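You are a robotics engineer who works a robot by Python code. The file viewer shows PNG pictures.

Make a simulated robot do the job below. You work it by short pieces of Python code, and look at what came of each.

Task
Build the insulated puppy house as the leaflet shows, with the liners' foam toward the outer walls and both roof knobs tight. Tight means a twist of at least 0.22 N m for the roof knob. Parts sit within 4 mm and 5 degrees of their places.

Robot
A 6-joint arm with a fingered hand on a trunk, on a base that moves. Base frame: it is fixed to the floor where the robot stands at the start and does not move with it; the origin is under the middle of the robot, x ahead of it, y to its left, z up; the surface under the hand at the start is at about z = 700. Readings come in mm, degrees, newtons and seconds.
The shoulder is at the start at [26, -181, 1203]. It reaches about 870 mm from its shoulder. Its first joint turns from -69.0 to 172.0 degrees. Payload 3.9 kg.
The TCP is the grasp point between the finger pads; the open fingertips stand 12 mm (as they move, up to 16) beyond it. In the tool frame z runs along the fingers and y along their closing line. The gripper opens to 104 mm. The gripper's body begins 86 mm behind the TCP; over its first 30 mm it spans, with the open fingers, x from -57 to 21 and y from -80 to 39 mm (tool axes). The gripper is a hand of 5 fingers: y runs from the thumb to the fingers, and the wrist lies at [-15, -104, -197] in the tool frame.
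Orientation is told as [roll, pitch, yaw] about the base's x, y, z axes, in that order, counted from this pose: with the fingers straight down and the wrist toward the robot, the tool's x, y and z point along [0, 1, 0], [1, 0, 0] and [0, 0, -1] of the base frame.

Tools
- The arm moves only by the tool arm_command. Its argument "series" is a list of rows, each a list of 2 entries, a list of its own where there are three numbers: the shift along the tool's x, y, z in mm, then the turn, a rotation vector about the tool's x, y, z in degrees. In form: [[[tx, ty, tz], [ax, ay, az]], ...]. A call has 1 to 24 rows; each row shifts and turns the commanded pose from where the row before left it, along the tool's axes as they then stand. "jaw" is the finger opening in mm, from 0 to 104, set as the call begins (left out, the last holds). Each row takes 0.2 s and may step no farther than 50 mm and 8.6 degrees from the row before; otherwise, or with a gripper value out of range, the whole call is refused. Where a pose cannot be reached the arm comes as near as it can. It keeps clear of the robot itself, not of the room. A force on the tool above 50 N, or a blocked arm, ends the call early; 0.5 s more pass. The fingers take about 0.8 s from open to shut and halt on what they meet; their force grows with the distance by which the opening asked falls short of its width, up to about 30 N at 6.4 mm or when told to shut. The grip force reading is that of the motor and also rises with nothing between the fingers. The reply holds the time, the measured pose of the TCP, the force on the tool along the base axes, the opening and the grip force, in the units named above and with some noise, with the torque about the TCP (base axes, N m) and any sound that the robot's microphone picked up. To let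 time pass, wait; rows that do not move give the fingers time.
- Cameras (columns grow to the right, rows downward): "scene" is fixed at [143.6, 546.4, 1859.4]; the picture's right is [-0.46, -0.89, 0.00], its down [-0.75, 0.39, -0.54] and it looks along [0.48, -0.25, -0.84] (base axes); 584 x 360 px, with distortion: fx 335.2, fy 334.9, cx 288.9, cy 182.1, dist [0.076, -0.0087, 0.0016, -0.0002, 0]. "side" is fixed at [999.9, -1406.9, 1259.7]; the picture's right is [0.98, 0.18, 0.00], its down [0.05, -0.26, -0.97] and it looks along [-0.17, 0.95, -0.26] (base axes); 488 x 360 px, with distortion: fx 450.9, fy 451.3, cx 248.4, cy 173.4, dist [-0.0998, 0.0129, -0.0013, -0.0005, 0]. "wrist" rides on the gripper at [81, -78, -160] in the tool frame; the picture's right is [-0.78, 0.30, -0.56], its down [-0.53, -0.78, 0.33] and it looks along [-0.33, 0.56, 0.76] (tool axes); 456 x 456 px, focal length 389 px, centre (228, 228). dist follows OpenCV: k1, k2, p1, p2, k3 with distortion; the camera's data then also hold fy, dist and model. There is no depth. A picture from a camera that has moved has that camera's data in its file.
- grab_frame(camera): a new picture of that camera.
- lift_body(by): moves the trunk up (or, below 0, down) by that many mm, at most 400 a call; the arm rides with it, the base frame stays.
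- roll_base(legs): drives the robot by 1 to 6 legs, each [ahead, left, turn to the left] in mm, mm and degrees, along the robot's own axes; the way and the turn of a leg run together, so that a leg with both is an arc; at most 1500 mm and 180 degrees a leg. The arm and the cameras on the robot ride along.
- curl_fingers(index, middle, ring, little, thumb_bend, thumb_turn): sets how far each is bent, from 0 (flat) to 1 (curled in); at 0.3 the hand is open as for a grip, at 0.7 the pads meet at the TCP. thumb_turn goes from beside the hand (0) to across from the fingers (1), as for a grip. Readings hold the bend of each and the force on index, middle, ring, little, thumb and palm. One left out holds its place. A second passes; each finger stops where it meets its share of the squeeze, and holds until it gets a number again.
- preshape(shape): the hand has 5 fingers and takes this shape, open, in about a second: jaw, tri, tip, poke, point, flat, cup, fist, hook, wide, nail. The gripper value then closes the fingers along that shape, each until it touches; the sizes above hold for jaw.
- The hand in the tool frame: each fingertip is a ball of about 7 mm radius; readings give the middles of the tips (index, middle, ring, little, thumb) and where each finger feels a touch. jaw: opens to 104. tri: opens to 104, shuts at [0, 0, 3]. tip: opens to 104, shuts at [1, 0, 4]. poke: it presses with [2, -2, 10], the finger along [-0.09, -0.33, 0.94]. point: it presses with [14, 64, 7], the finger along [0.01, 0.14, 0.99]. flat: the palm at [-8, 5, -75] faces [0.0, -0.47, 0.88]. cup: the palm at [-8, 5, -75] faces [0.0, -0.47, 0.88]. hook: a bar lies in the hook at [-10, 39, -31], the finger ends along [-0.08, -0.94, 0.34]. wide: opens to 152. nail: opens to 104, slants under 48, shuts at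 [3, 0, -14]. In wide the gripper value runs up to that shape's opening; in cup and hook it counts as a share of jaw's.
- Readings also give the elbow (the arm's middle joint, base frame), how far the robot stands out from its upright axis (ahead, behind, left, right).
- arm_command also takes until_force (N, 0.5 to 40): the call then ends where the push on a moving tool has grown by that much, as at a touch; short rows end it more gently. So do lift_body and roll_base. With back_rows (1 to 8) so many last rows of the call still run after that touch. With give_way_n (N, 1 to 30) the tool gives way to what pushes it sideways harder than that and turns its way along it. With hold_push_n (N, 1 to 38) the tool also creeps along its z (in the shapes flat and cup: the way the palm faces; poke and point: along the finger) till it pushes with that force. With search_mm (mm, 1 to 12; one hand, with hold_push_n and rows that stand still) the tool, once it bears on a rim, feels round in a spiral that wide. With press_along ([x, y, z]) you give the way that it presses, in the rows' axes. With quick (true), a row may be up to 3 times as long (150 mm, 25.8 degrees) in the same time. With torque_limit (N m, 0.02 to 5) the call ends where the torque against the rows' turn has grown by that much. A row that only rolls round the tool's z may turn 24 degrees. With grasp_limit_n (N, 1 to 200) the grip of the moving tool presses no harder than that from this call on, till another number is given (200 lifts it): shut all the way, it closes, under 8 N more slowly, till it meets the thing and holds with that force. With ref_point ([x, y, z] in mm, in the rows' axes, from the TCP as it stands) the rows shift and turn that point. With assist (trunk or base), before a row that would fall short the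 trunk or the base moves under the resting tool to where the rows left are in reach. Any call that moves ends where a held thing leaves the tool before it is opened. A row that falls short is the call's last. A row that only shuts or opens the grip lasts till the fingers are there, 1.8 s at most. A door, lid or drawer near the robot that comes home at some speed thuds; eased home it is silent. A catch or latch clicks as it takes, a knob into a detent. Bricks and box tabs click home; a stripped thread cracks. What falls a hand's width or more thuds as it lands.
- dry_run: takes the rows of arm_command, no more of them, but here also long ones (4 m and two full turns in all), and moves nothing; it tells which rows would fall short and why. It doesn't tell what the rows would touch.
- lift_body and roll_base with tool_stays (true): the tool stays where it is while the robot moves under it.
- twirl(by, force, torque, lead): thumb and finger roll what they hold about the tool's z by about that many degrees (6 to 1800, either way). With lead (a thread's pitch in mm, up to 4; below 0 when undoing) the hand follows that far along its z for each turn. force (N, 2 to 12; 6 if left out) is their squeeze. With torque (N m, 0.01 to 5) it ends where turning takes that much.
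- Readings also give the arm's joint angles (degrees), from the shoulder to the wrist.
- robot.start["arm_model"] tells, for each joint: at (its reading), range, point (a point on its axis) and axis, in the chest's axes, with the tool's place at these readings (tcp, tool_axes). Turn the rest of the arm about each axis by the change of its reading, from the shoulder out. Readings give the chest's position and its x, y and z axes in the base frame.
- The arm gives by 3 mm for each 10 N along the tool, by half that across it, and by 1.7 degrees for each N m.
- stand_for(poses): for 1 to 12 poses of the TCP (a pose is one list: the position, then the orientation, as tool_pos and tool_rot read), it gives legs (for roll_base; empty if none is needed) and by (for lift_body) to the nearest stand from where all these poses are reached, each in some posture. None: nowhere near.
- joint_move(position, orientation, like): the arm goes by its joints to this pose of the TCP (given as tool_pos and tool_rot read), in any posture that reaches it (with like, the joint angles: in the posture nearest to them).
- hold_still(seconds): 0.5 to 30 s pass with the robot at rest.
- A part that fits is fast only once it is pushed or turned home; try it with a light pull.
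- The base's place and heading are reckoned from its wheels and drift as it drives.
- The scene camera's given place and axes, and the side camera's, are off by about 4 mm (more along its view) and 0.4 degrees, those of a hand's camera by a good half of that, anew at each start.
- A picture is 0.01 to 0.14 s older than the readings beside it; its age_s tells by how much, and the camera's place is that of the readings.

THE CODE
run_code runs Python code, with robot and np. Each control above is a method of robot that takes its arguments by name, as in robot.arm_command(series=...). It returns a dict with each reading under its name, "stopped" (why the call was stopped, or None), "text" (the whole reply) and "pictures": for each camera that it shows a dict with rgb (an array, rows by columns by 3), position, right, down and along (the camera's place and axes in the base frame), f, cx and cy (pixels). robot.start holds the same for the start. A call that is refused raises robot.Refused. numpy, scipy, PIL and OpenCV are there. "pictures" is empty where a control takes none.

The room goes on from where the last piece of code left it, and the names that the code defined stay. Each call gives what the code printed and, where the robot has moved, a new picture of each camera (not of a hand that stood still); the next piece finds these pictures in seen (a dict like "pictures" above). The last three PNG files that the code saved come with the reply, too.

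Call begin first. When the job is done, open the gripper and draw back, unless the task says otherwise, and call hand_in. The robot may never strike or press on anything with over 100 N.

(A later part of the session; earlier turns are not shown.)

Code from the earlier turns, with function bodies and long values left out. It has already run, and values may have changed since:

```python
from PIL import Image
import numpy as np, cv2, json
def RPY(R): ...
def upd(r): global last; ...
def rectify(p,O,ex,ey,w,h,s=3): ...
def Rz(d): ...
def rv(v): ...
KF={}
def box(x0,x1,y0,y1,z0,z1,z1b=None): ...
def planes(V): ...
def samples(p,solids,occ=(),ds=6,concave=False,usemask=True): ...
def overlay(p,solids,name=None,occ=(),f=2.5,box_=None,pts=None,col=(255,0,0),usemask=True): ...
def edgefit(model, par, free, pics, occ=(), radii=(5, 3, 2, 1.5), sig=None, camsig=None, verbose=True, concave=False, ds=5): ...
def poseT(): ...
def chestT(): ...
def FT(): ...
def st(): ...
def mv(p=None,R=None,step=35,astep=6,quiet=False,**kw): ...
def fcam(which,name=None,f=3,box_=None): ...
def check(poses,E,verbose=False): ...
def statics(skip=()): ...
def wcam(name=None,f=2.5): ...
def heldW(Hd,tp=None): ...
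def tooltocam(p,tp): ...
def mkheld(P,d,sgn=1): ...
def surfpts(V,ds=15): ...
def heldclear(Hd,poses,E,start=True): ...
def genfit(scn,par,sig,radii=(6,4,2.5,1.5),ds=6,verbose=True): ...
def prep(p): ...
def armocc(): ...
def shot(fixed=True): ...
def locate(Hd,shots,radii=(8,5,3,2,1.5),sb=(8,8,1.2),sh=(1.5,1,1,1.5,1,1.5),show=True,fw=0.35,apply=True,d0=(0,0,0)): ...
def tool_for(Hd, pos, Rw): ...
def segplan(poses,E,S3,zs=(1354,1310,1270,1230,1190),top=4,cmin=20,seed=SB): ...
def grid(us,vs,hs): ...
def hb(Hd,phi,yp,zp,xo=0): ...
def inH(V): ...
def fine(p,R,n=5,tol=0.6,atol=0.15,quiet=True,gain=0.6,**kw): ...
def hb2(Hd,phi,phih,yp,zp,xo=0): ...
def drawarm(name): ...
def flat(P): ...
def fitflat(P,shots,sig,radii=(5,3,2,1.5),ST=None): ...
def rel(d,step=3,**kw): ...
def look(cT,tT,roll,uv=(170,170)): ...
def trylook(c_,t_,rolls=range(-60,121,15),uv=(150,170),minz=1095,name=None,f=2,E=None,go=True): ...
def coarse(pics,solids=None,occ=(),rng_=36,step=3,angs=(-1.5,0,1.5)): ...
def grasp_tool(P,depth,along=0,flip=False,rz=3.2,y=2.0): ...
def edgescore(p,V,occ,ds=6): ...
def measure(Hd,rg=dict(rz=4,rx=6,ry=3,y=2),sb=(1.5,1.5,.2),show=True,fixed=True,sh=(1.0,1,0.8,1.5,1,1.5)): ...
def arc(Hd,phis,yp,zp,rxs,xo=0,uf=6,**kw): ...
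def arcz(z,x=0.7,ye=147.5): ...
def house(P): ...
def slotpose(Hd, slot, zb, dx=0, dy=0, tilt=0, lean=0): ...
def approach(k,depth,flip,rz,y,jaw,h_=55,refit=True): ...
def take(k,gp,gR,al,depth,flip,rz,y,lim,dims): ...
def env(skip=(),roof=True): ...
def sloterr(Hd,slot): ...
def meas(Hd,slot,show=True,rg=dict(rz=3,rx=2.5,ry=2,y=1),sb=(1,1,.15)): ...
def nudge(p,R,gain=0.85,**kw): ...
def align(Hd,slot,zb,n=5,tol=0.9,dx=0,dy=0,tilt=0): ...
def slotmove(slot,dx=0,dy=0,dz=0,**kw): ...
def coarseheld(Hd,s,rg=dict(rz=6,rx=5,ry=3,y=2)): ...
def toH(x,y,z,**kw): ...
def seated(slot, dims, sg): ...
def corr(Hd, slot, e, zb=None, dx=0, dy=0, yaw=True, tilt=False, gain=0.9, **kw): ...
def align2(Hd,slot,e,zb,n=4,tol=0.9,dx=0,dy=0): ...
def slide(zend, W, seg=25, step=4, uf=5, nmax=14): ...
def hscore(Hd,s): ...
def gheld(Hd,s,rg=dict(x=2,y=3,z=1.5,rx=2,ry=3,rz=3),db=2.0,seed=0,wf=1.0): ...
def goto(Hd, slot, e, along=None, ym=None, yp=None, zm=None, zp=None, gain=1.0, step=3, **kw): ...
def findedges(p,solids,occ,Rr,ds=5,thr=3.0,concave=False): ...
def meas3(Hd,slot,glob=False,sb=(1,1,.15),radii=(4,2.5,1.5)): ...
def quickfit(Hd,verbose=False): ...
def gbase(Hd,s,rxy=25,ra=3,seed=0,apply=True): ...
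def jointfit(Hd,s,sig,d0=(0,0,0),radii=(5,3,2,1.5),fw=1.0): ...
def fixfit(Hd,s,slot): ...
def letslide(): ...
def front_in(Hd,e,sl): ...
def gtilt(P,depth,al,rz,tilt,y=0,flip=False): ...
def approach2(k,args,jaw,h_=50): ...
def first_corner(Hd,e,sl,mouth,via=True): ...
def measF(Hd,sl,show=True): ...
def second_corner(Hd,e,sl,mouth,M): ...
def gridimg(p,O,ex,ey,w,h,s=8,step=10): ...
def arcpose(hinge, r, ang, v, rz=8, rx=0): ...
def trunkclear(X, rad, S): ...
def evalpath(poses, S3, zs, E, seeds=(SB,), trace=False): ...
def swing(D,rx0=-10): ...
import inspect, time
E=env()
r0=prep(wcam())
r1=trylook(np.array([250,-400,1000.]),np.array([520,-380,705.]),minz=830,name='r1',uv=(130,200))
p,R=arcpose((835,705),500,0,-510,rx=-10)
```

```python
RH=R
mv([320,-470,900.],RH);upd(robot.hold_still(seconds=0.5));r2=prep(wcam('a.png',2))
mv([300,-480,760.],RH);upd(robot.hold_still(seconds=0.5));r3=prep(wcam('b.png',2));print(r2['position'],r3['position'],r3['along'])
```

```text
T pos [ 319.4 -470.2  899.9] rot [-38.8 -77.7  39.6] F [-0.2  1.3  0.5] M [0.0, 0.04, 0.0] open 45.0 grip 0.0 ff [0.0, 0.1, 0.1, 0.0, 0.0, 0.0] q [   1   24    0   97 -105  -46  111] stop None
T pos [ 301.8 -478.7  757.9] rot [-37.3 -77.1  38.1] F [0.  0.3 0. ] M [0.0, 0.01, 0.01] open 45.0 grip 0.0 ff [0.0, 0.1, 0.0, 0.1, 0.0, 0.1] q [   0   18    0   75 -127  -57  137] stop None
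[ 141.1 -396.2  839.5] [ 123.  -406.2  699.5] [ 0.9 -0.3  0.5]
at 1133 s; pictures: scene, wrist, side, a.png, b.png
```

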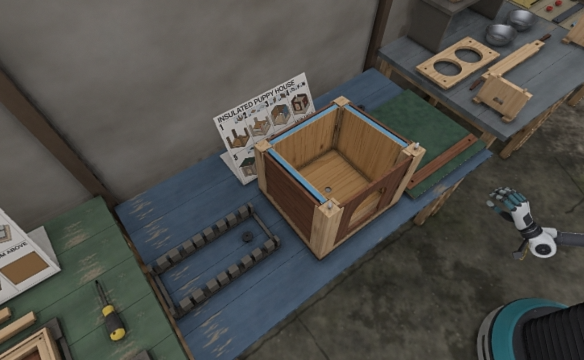

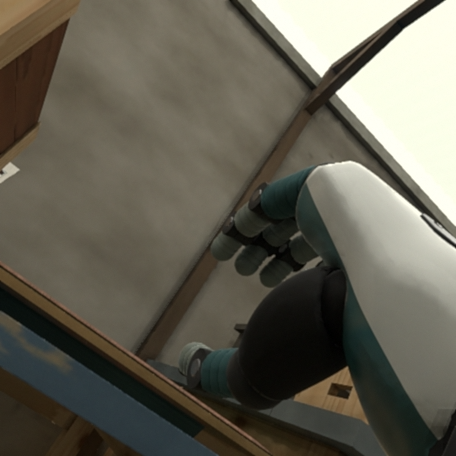

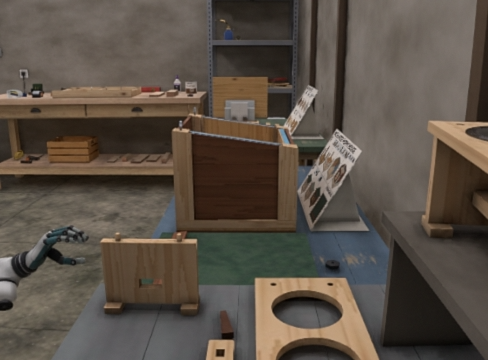

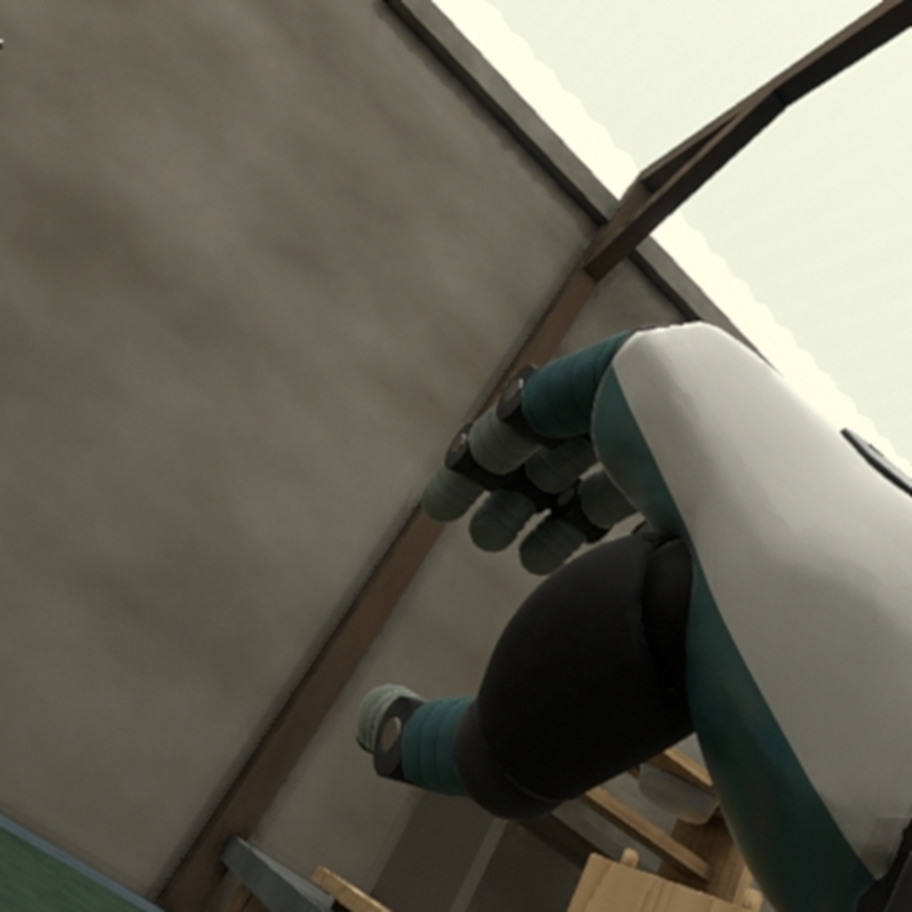

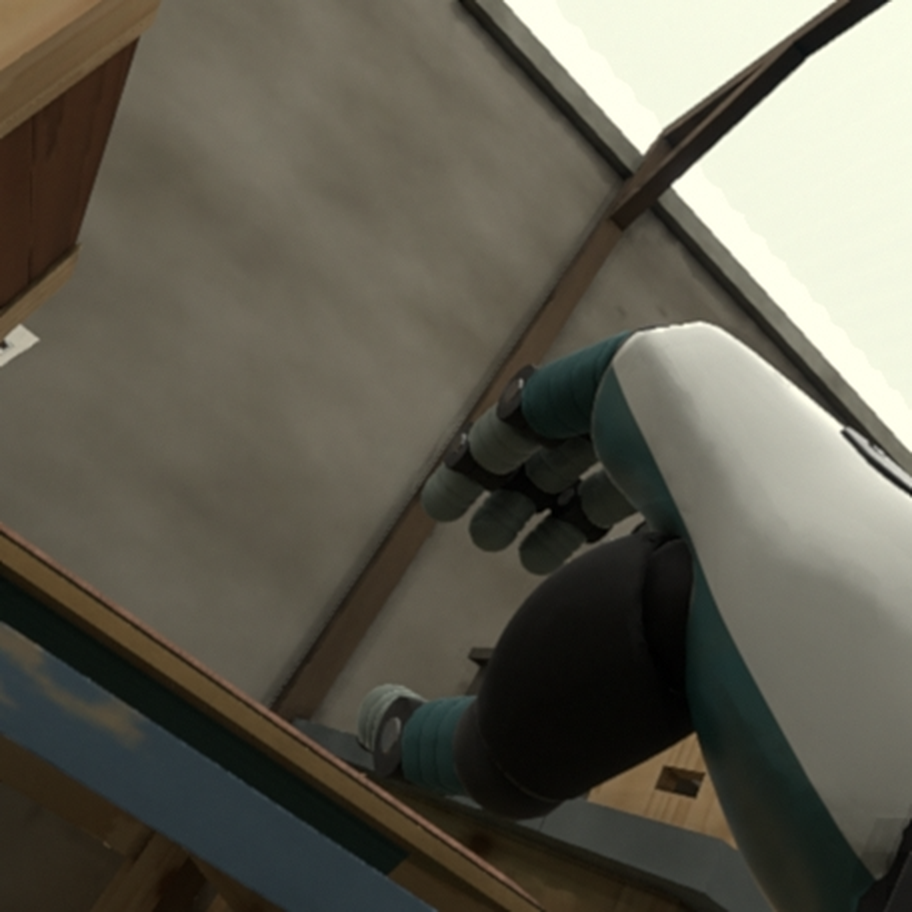

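```python
im=gridimg(r3,[478,-330,760],[0,-1,0],[0,0,-1],420,90,s=3.5,step=10)
im2=(255*(rectify(r3,[478,-330,760],[0,-1,0],[0,0,-1],420,90,s=3.5)/255.)**0.5).astype(np.uint8)
Image.fromarray(np.vstack([im,im2])).save('a.png')
lf=[k for k in KF]
print(lf)
```

```text
['s0', 'a0', 'a1', 'a2', 'a3', 'b0', 'b1', 'b2', 'b3', 'b4', 'b5', 'c0', 'c1', 'c2', 'd0', 'd2', 'scene', 'side', 'e0', 'f0', 'f1', 'g0', 'g1', 'r1']
at 1133 s; pictures: a.png
```

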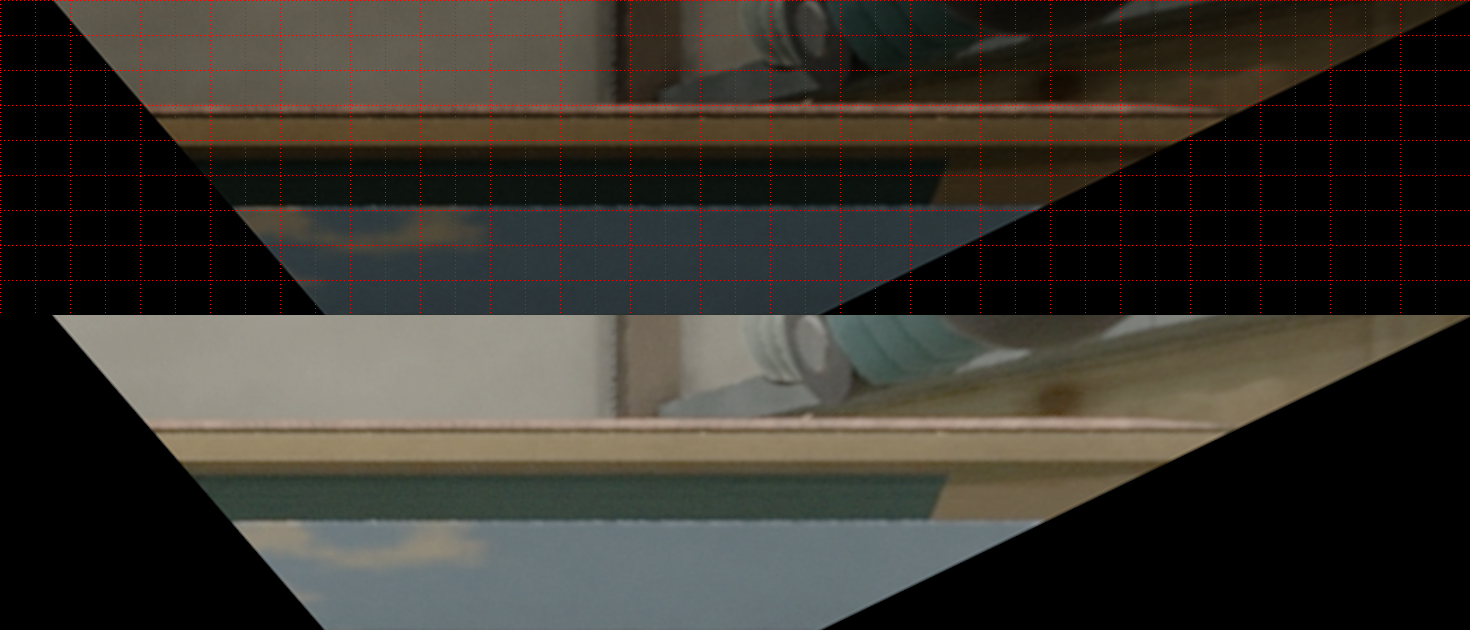

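```python
ks=[k for k in KF if k not in('scene','side')]
ims=[]
for k in ks:
    im=cv2.resize(np.asarray(KF[k]['rgb']).astype(np.uint8),(240,240),interpolation=cv2.INTER_AREA).copy();cv2.putText(im,k,(5,20),0,0.7,(255,255,0),2);ims.append(im)
while len(ims)%6: ims.append(np.zeros_like(ims[0]))
Image.fromarray(np.vstack([np.hstack(ims[i:i+6]) for i in range(0,len(ims),6)])).save('a.png')
```

```text
at 1133 s; pictures: a.png
```

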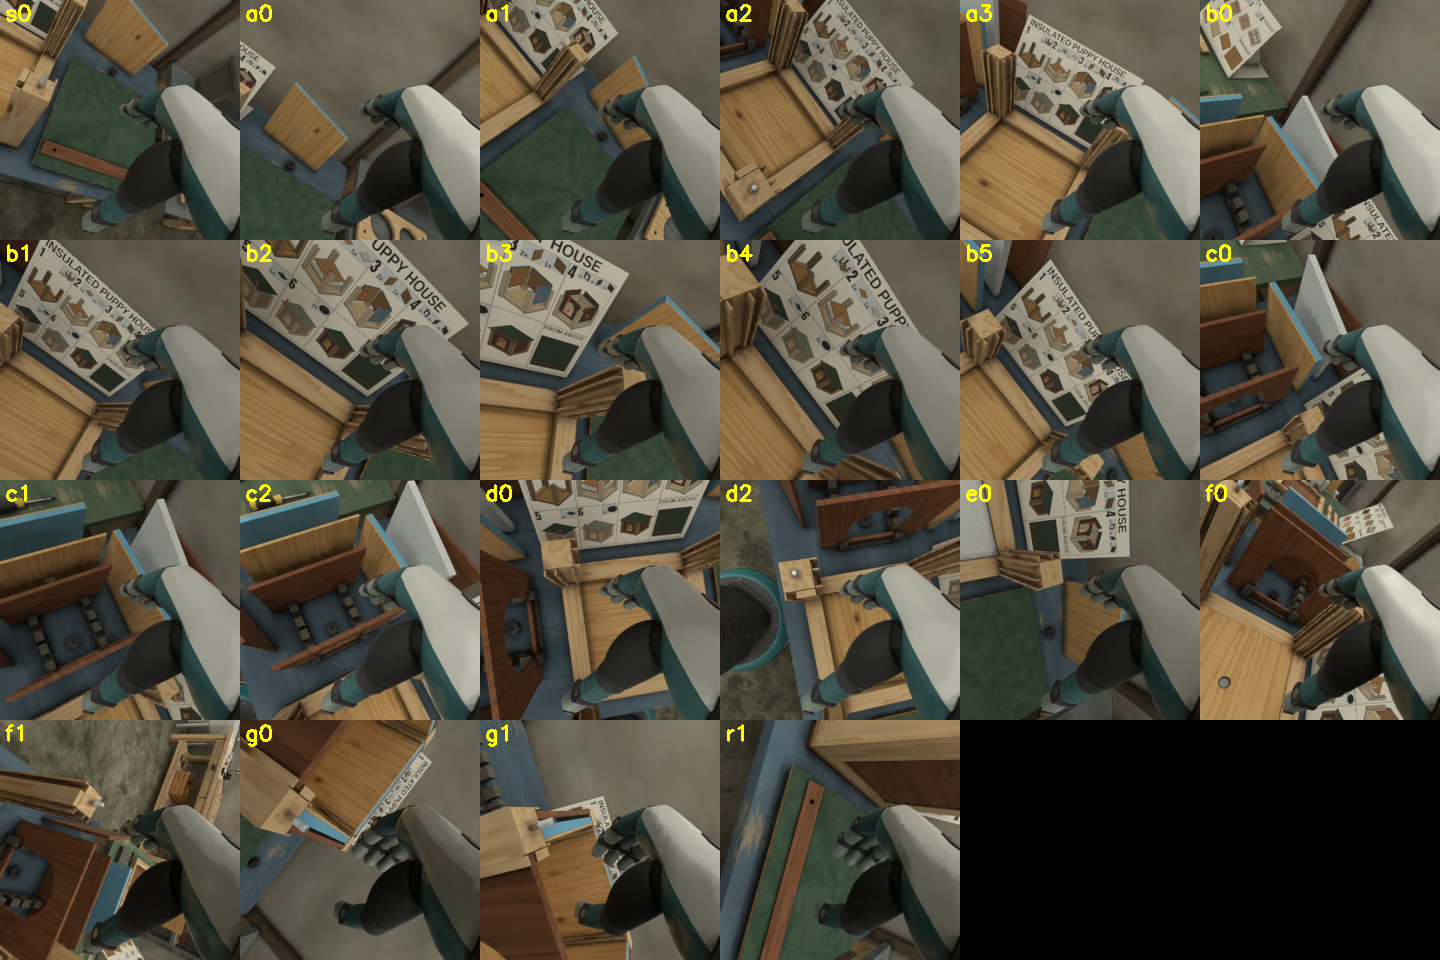

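```python
def rotcrop(k,c,ang,half,f):
    im=np.asarray(KF[k]['rgb']).astype(np.uint8);M=cv2.getRotationMatrix2D(c,ang,f);M[:,2]+=np.array(half)*f-np.array(c)
    return cv2.warpAffine(im,M,(int(2*half[0]*f),int(2*half[1]*f)),flags=cv2.INTER_CUBIC)
a=rotcrop('b2',(130,190),35,(160,65),4.5);b=rotcrop('b4',(150,200),55,(160,65),4.5)
Image.fromarray(np.vstack([a,b])).save('a.png')
```

```text
at 1133 s; pictures: a.png
```

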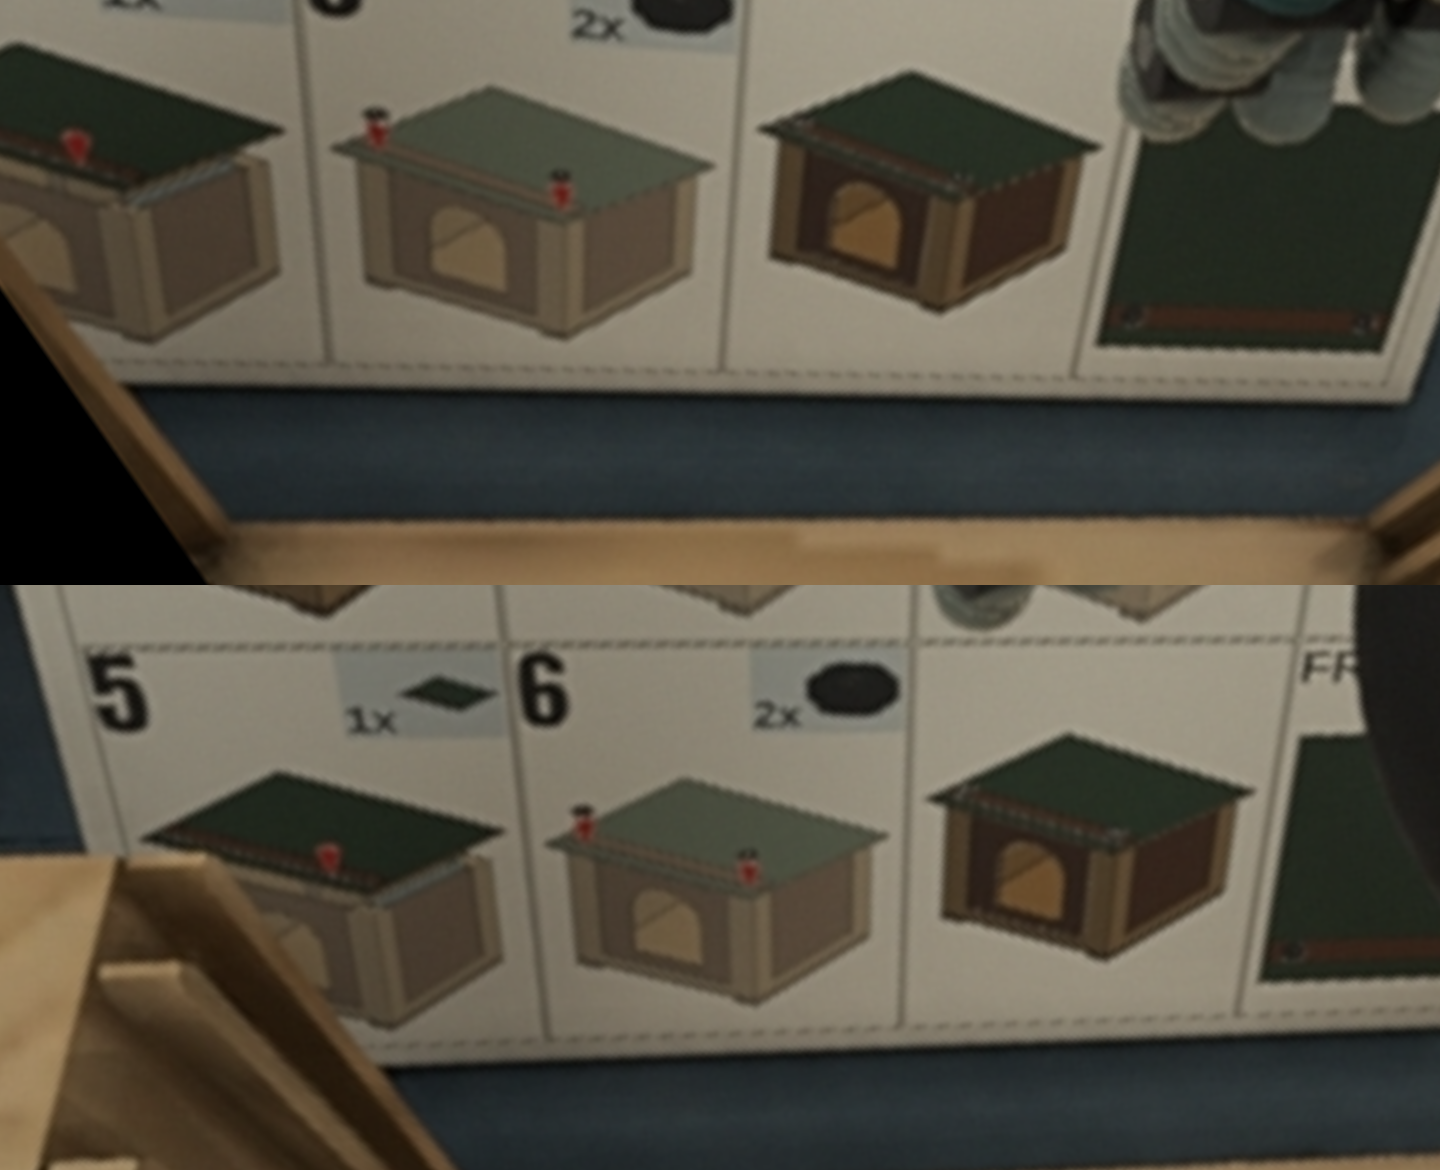

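```python
def roofL(P):
    B=box(0,P['L'],-P['W']/2,P['W']/2,0,P['th'])
    T=box(P['b0'],P['b1'],-P['BL']/2,P['BL']/2,P['th'],P['th']+P['h0'],P['th']+P['h1'])
    G=box(P['p0'],P['p1'],-P['pw'],P['pw'],-P['pt'],0);t=P['tp'];G[:4,:2]+=np.array([[t,t],[-t,t],[-t,-t],[t,-t]]);G[:4,0]+=P['sk']
    return [B,T,G]
def roofR(P): return Rz(P['yaw'])@rv([0,P['pit'],0])@rv([P['rol'],0,0])@Rz(P['inp'])
def roof(P):
    R=roofR(P);return [V@R.T+[P['u'],P['v'],P['z']] for V in roofL(P)]
RF=dict(u=478,v=-508,z=718.5,yaw=0,pit=0,rol=0,inp=0,L=454,W=460,th=9,b0=38,b1=83,BL=440,h0=2,h1=8,p0=85,p1=380,pw=158,pt=18,tp=5,sk=0)
ST=statics()
for nm,p in (('a.png',r0),('b.png',r1)): overlay(p,roof(RF)+ST,nm,f=2.2)
overlay(r3,roof(RF)+ST,'c.png',f=2.2);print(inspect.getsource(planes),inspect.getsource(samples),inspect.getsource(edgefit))
```

```text
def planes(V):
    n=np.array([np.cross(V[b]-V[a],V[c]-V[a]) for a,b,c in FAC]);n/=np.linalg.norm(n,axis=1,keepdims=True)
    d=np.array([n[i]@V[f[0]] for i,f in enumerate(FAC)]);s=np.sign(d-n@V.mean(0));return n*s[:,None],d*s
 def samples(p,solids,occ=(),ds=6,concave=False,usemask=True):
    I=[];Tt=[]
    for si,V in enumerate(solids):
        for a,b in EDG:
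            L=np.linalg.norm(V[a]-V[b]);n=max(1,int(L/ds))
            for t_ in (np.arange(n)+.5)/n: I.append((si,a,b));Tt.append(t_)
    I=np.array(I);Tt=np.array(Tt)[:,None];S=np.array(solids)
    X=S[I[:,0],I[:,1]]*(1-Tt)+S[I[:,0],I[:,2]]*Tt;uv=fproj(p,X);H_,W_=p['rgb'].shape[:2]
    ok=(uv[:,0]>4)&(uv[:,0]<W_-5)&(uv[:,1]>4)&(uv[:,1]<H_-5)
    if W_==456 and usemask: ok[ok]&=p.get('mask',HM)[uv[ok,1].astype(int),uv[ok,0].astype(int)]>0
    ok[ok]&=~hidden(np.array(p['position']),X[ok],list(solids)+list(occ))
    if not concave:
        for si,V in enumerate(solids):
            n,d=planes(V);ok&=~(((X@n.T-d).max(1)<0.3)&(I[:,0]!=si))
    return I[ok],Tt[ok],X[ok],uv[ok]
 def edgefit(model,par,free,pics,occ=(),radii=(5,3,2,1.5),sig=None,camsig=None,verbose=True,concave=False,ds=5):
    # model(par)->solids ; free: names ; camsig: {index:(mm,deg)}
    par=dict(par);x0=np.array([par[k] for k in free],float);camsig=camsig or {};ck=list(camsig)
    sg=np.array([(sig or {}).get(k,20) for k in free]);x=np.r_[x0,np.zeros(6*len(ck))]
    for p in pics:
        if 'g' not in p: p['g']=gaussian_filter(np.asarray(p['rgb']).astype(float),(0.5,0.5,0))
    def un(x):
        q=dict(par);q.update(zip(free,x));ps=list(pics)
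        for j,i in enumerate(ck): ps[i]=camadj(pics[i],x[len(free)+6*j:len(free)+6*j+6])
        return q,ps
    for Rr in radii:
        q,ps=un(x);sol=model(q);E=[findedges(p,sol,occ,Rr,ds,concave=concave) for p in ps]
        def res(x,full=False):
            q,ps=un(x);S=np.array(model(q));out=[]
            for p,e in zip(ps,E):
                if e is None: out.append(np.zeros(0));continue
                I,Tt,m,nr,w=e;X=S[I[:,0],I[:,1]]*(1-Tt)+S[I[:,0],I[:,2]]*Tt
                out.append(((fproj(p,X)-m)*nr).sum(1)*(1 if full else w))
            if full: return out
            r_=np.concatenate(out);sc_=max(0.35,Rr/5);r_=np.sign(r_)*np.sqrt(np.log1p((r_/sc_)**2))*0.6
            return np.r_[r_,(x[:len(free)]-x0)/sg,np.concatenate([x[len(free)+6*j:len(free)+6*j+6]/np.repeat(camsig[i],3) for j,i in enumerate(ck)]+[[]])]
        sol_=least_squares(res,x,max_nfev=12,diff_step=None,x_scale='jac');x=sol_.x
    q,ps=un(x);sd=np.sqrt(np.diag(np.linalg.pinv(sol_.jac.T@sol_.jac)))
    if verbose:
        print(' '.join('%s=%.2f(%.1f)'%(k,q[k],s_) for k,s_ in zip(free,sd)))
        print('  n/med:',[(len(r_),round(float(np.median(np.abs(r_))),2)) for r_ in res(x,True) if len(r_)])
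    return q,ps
at 1133 s; pictures: a.png, b.png, c.png
```

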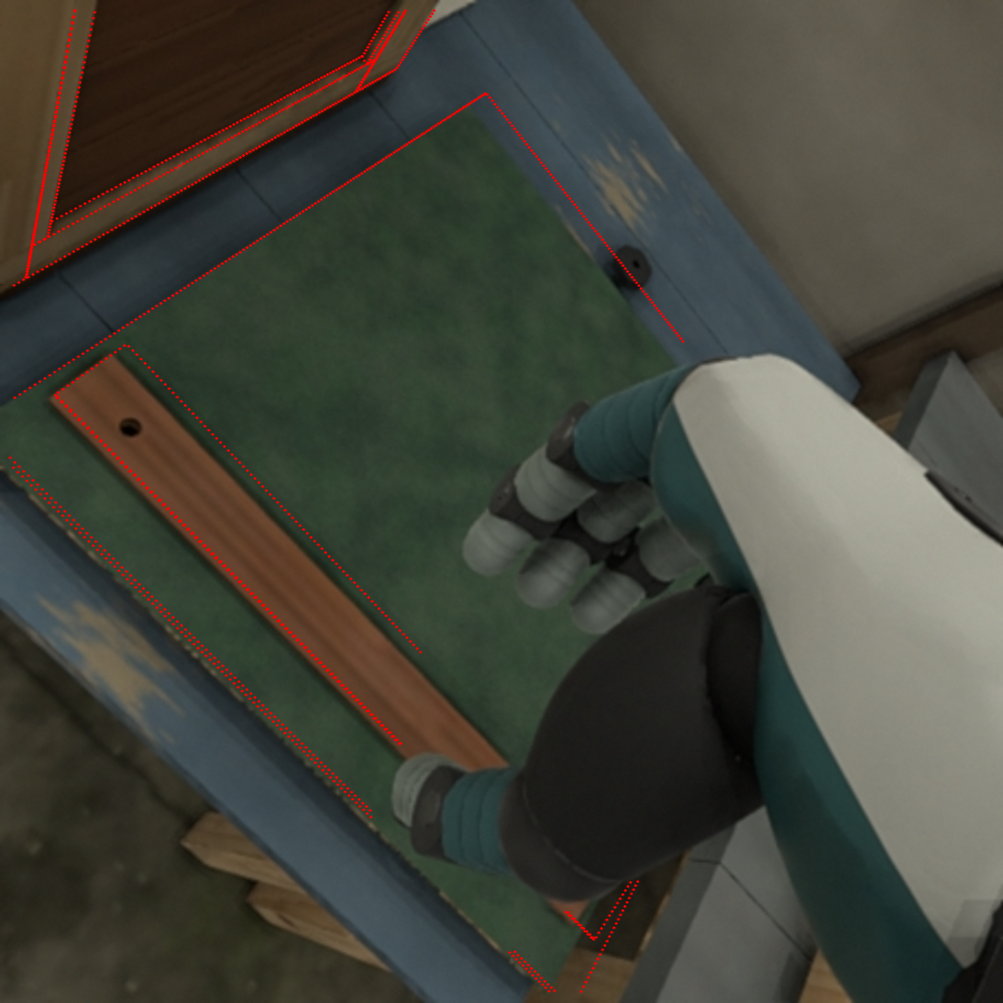

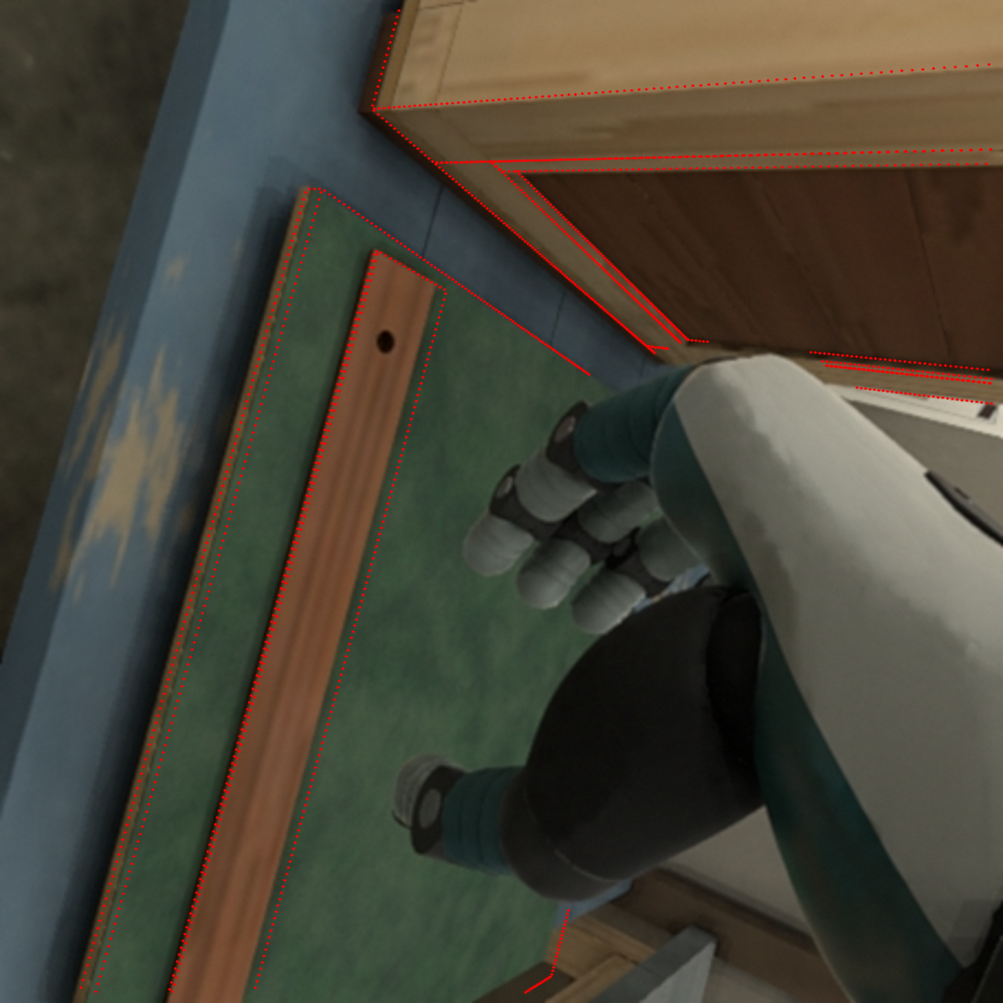

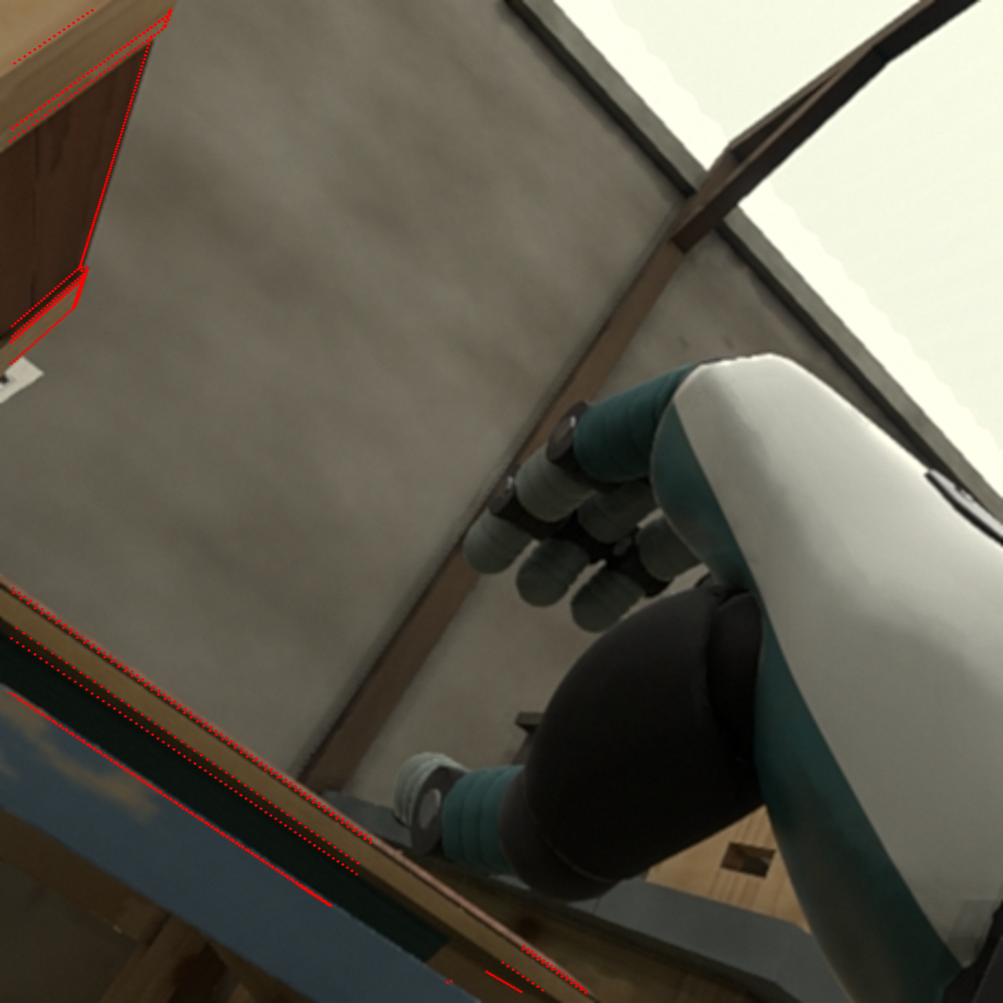

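```python
R2=Rz(15)@rv([0,14,0])@RH
tg=(np.array([330,-310,735.]),R2)
if check([tg],E): 
    mv(*tg);upd(robot.hold_still(seconds=0.5));r4=prep(wcam('a.png',2));print(r4['position'],r4['along'])
tg=(np.array([330,-640,745.]),R2)
if check([tg],E): 
    mv(*tg);upd(robot.hold_still(seconds=0.5));r5=prep(wcam('b.png',2));print(r5['position'],r5['along'])
```

```text
check: margin 26 err 0.0 clear 137 ('table', 14) qend [  16.    9.    0.   66. -138.  -33.  140.]
T pos [ 327.2 -307.8  735.6] rot [-17.9 -64.8  34.5] F [-0.3  0.   0.3] M [-0.01, 0.02, -0.04] open 45.0 grip 0.1 ff [0.1, 0.0, 0.0, 0.0, 0.0, 0.0] q [  16    9    0   67 -138  -33  140] stop None
[ 128.5 -287.7  721.6] [ 1.  -0.   0.2]
check: margin 9 err 0.0 clear 139 ('table', 14) qend [ -24.   51.    0.   78. -110.  -52.  163.]
T pos [ 333.2 -644.1  742.9] rot [-17.8 -64.8  34.4] F [-0.3  0.2  0.3] M [0.0, 0.01, 0.01] open 45.0 grip 0.0 ff [0.0, 0.0, 0.1, 0.1, 0.0, 0.0] q [ -23   51    0   77 -111  -52  164] stop None
[ 134.  -622.7  727.3] [ 1.  -0.   0.2]
at 1139 s; pictures: scene, wrist, side, a.png, b.png
```

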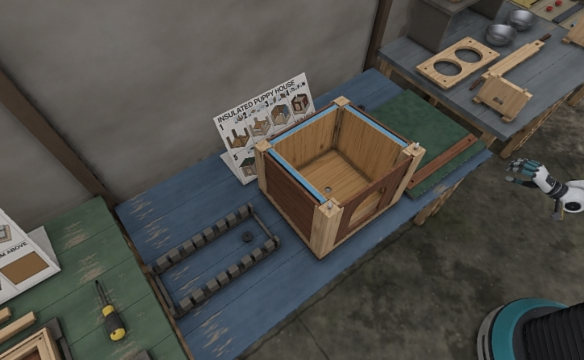

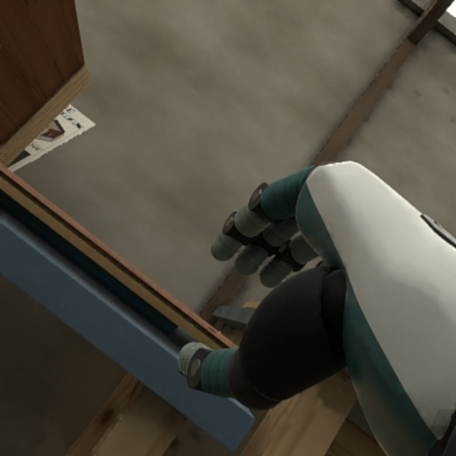

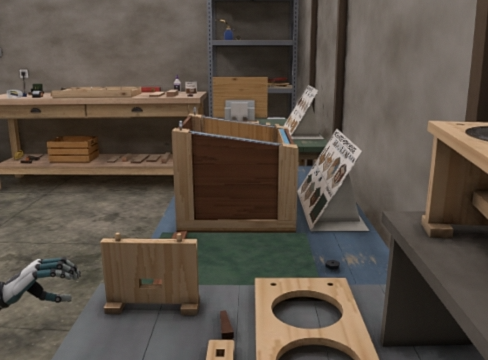

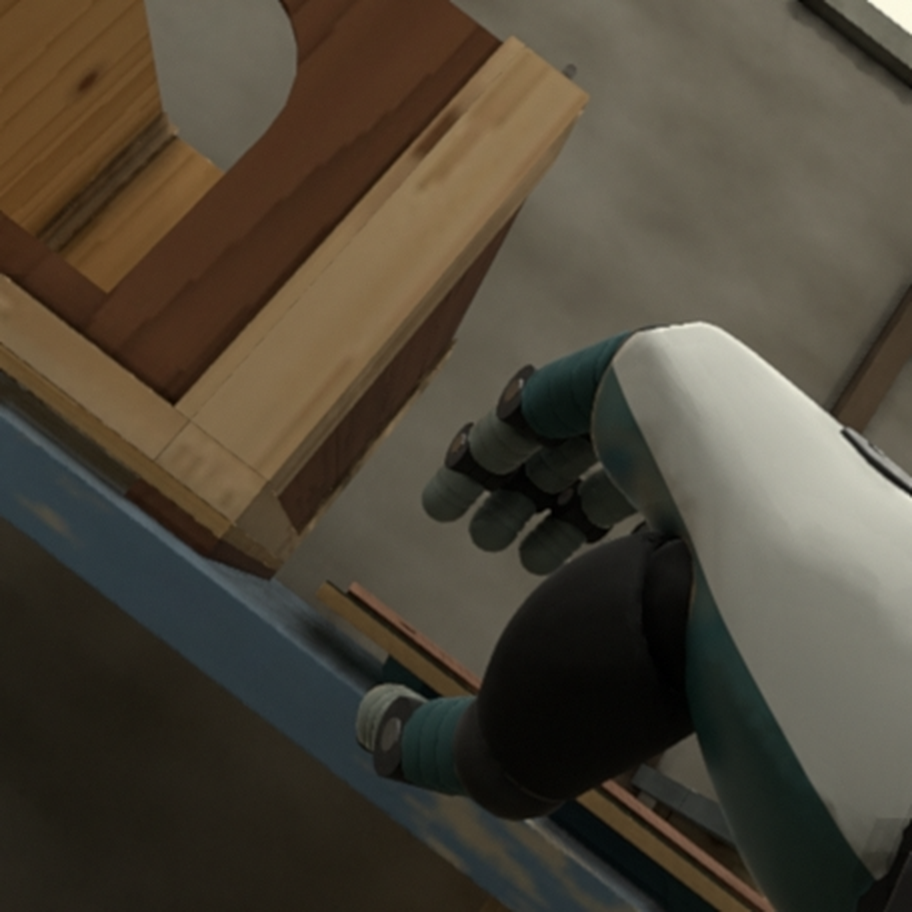

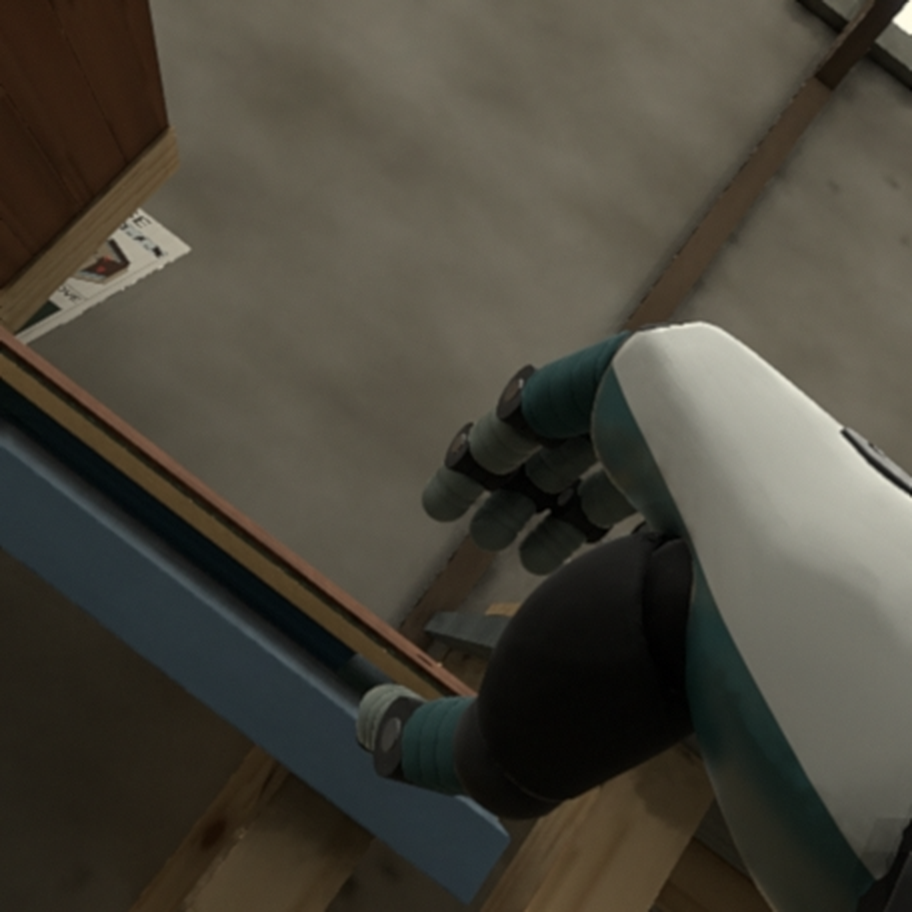

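```python
RF.update(u=475,v=-503,L=432,W=444,b0=39,b1=80,BL=424,h0=2.5,h1=8,p0=85,p1=360,pw=150,pt=19,z=719.5,th=9)
sc=prep(fcam('scene'));sd=prep(fcam('side'))
def mdl(P): return roof(P)+ST
fr=['u','v','z','yaw','L','W','th','b0','b1','BL','h0','h1','p0','pw','tp']
TB=[box(434,1145,-722,665,660,701)]
q,ps=edgefit(mdl,RF,fr,[r0,r1,r3,r4,r5,sc],occ=TB,radii=(6,4,2.5,1.5),sig=dict(yaw=1,th=1,h0=2,h1=2,tp=3,z=3),camsig={i:(1.2,0.12) for i in range(5)},ds=6)
a=overlay(ps[0],mdl(q),f=1.7,occ=TB);b=overlay(ps[1],mdl(q),f=1.7,occ=TB);Image.fromarray(np.hstack([a,b])).save('a.png')
a=overlay(ps[3],mdl(q),f=5,occ=TB,box_=(100,230,260,390),usemask=False);b=overlay(ps[4],mdl(q),f=5,occ=TB,box_=(100,230,260,390),usemask=False);Image.fromarray(np.hstack([a,b])).save('b.png')
overlay(ps[2],mdl(q),'c.png',f=5,occ=TB,box_=(0,250,300,456),usemask=False);
```

```text
u=473.26(0.2) v=-498.99(0.3) z=717.85(0.2) yaw=0.14(0.0) L=438.17(0.6) W=441.47(0.5) th=9.11(0.1) b0=40.37(0.1) b1=79.84(0.2) BL=423.16(0.6) h0=0.39(0.1) h1=6.47(0.1) p0=85.03(20.0) pw=149.59(2.1) tp=5.18(2.6)
  n/med: [(455, 0.16), (522, 0.15), (239, 0.17), (565, 0.22), (257, 0.14), (2384, 0.32)]
at 1139 s; pictures: a.png, b.png, c.png
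```

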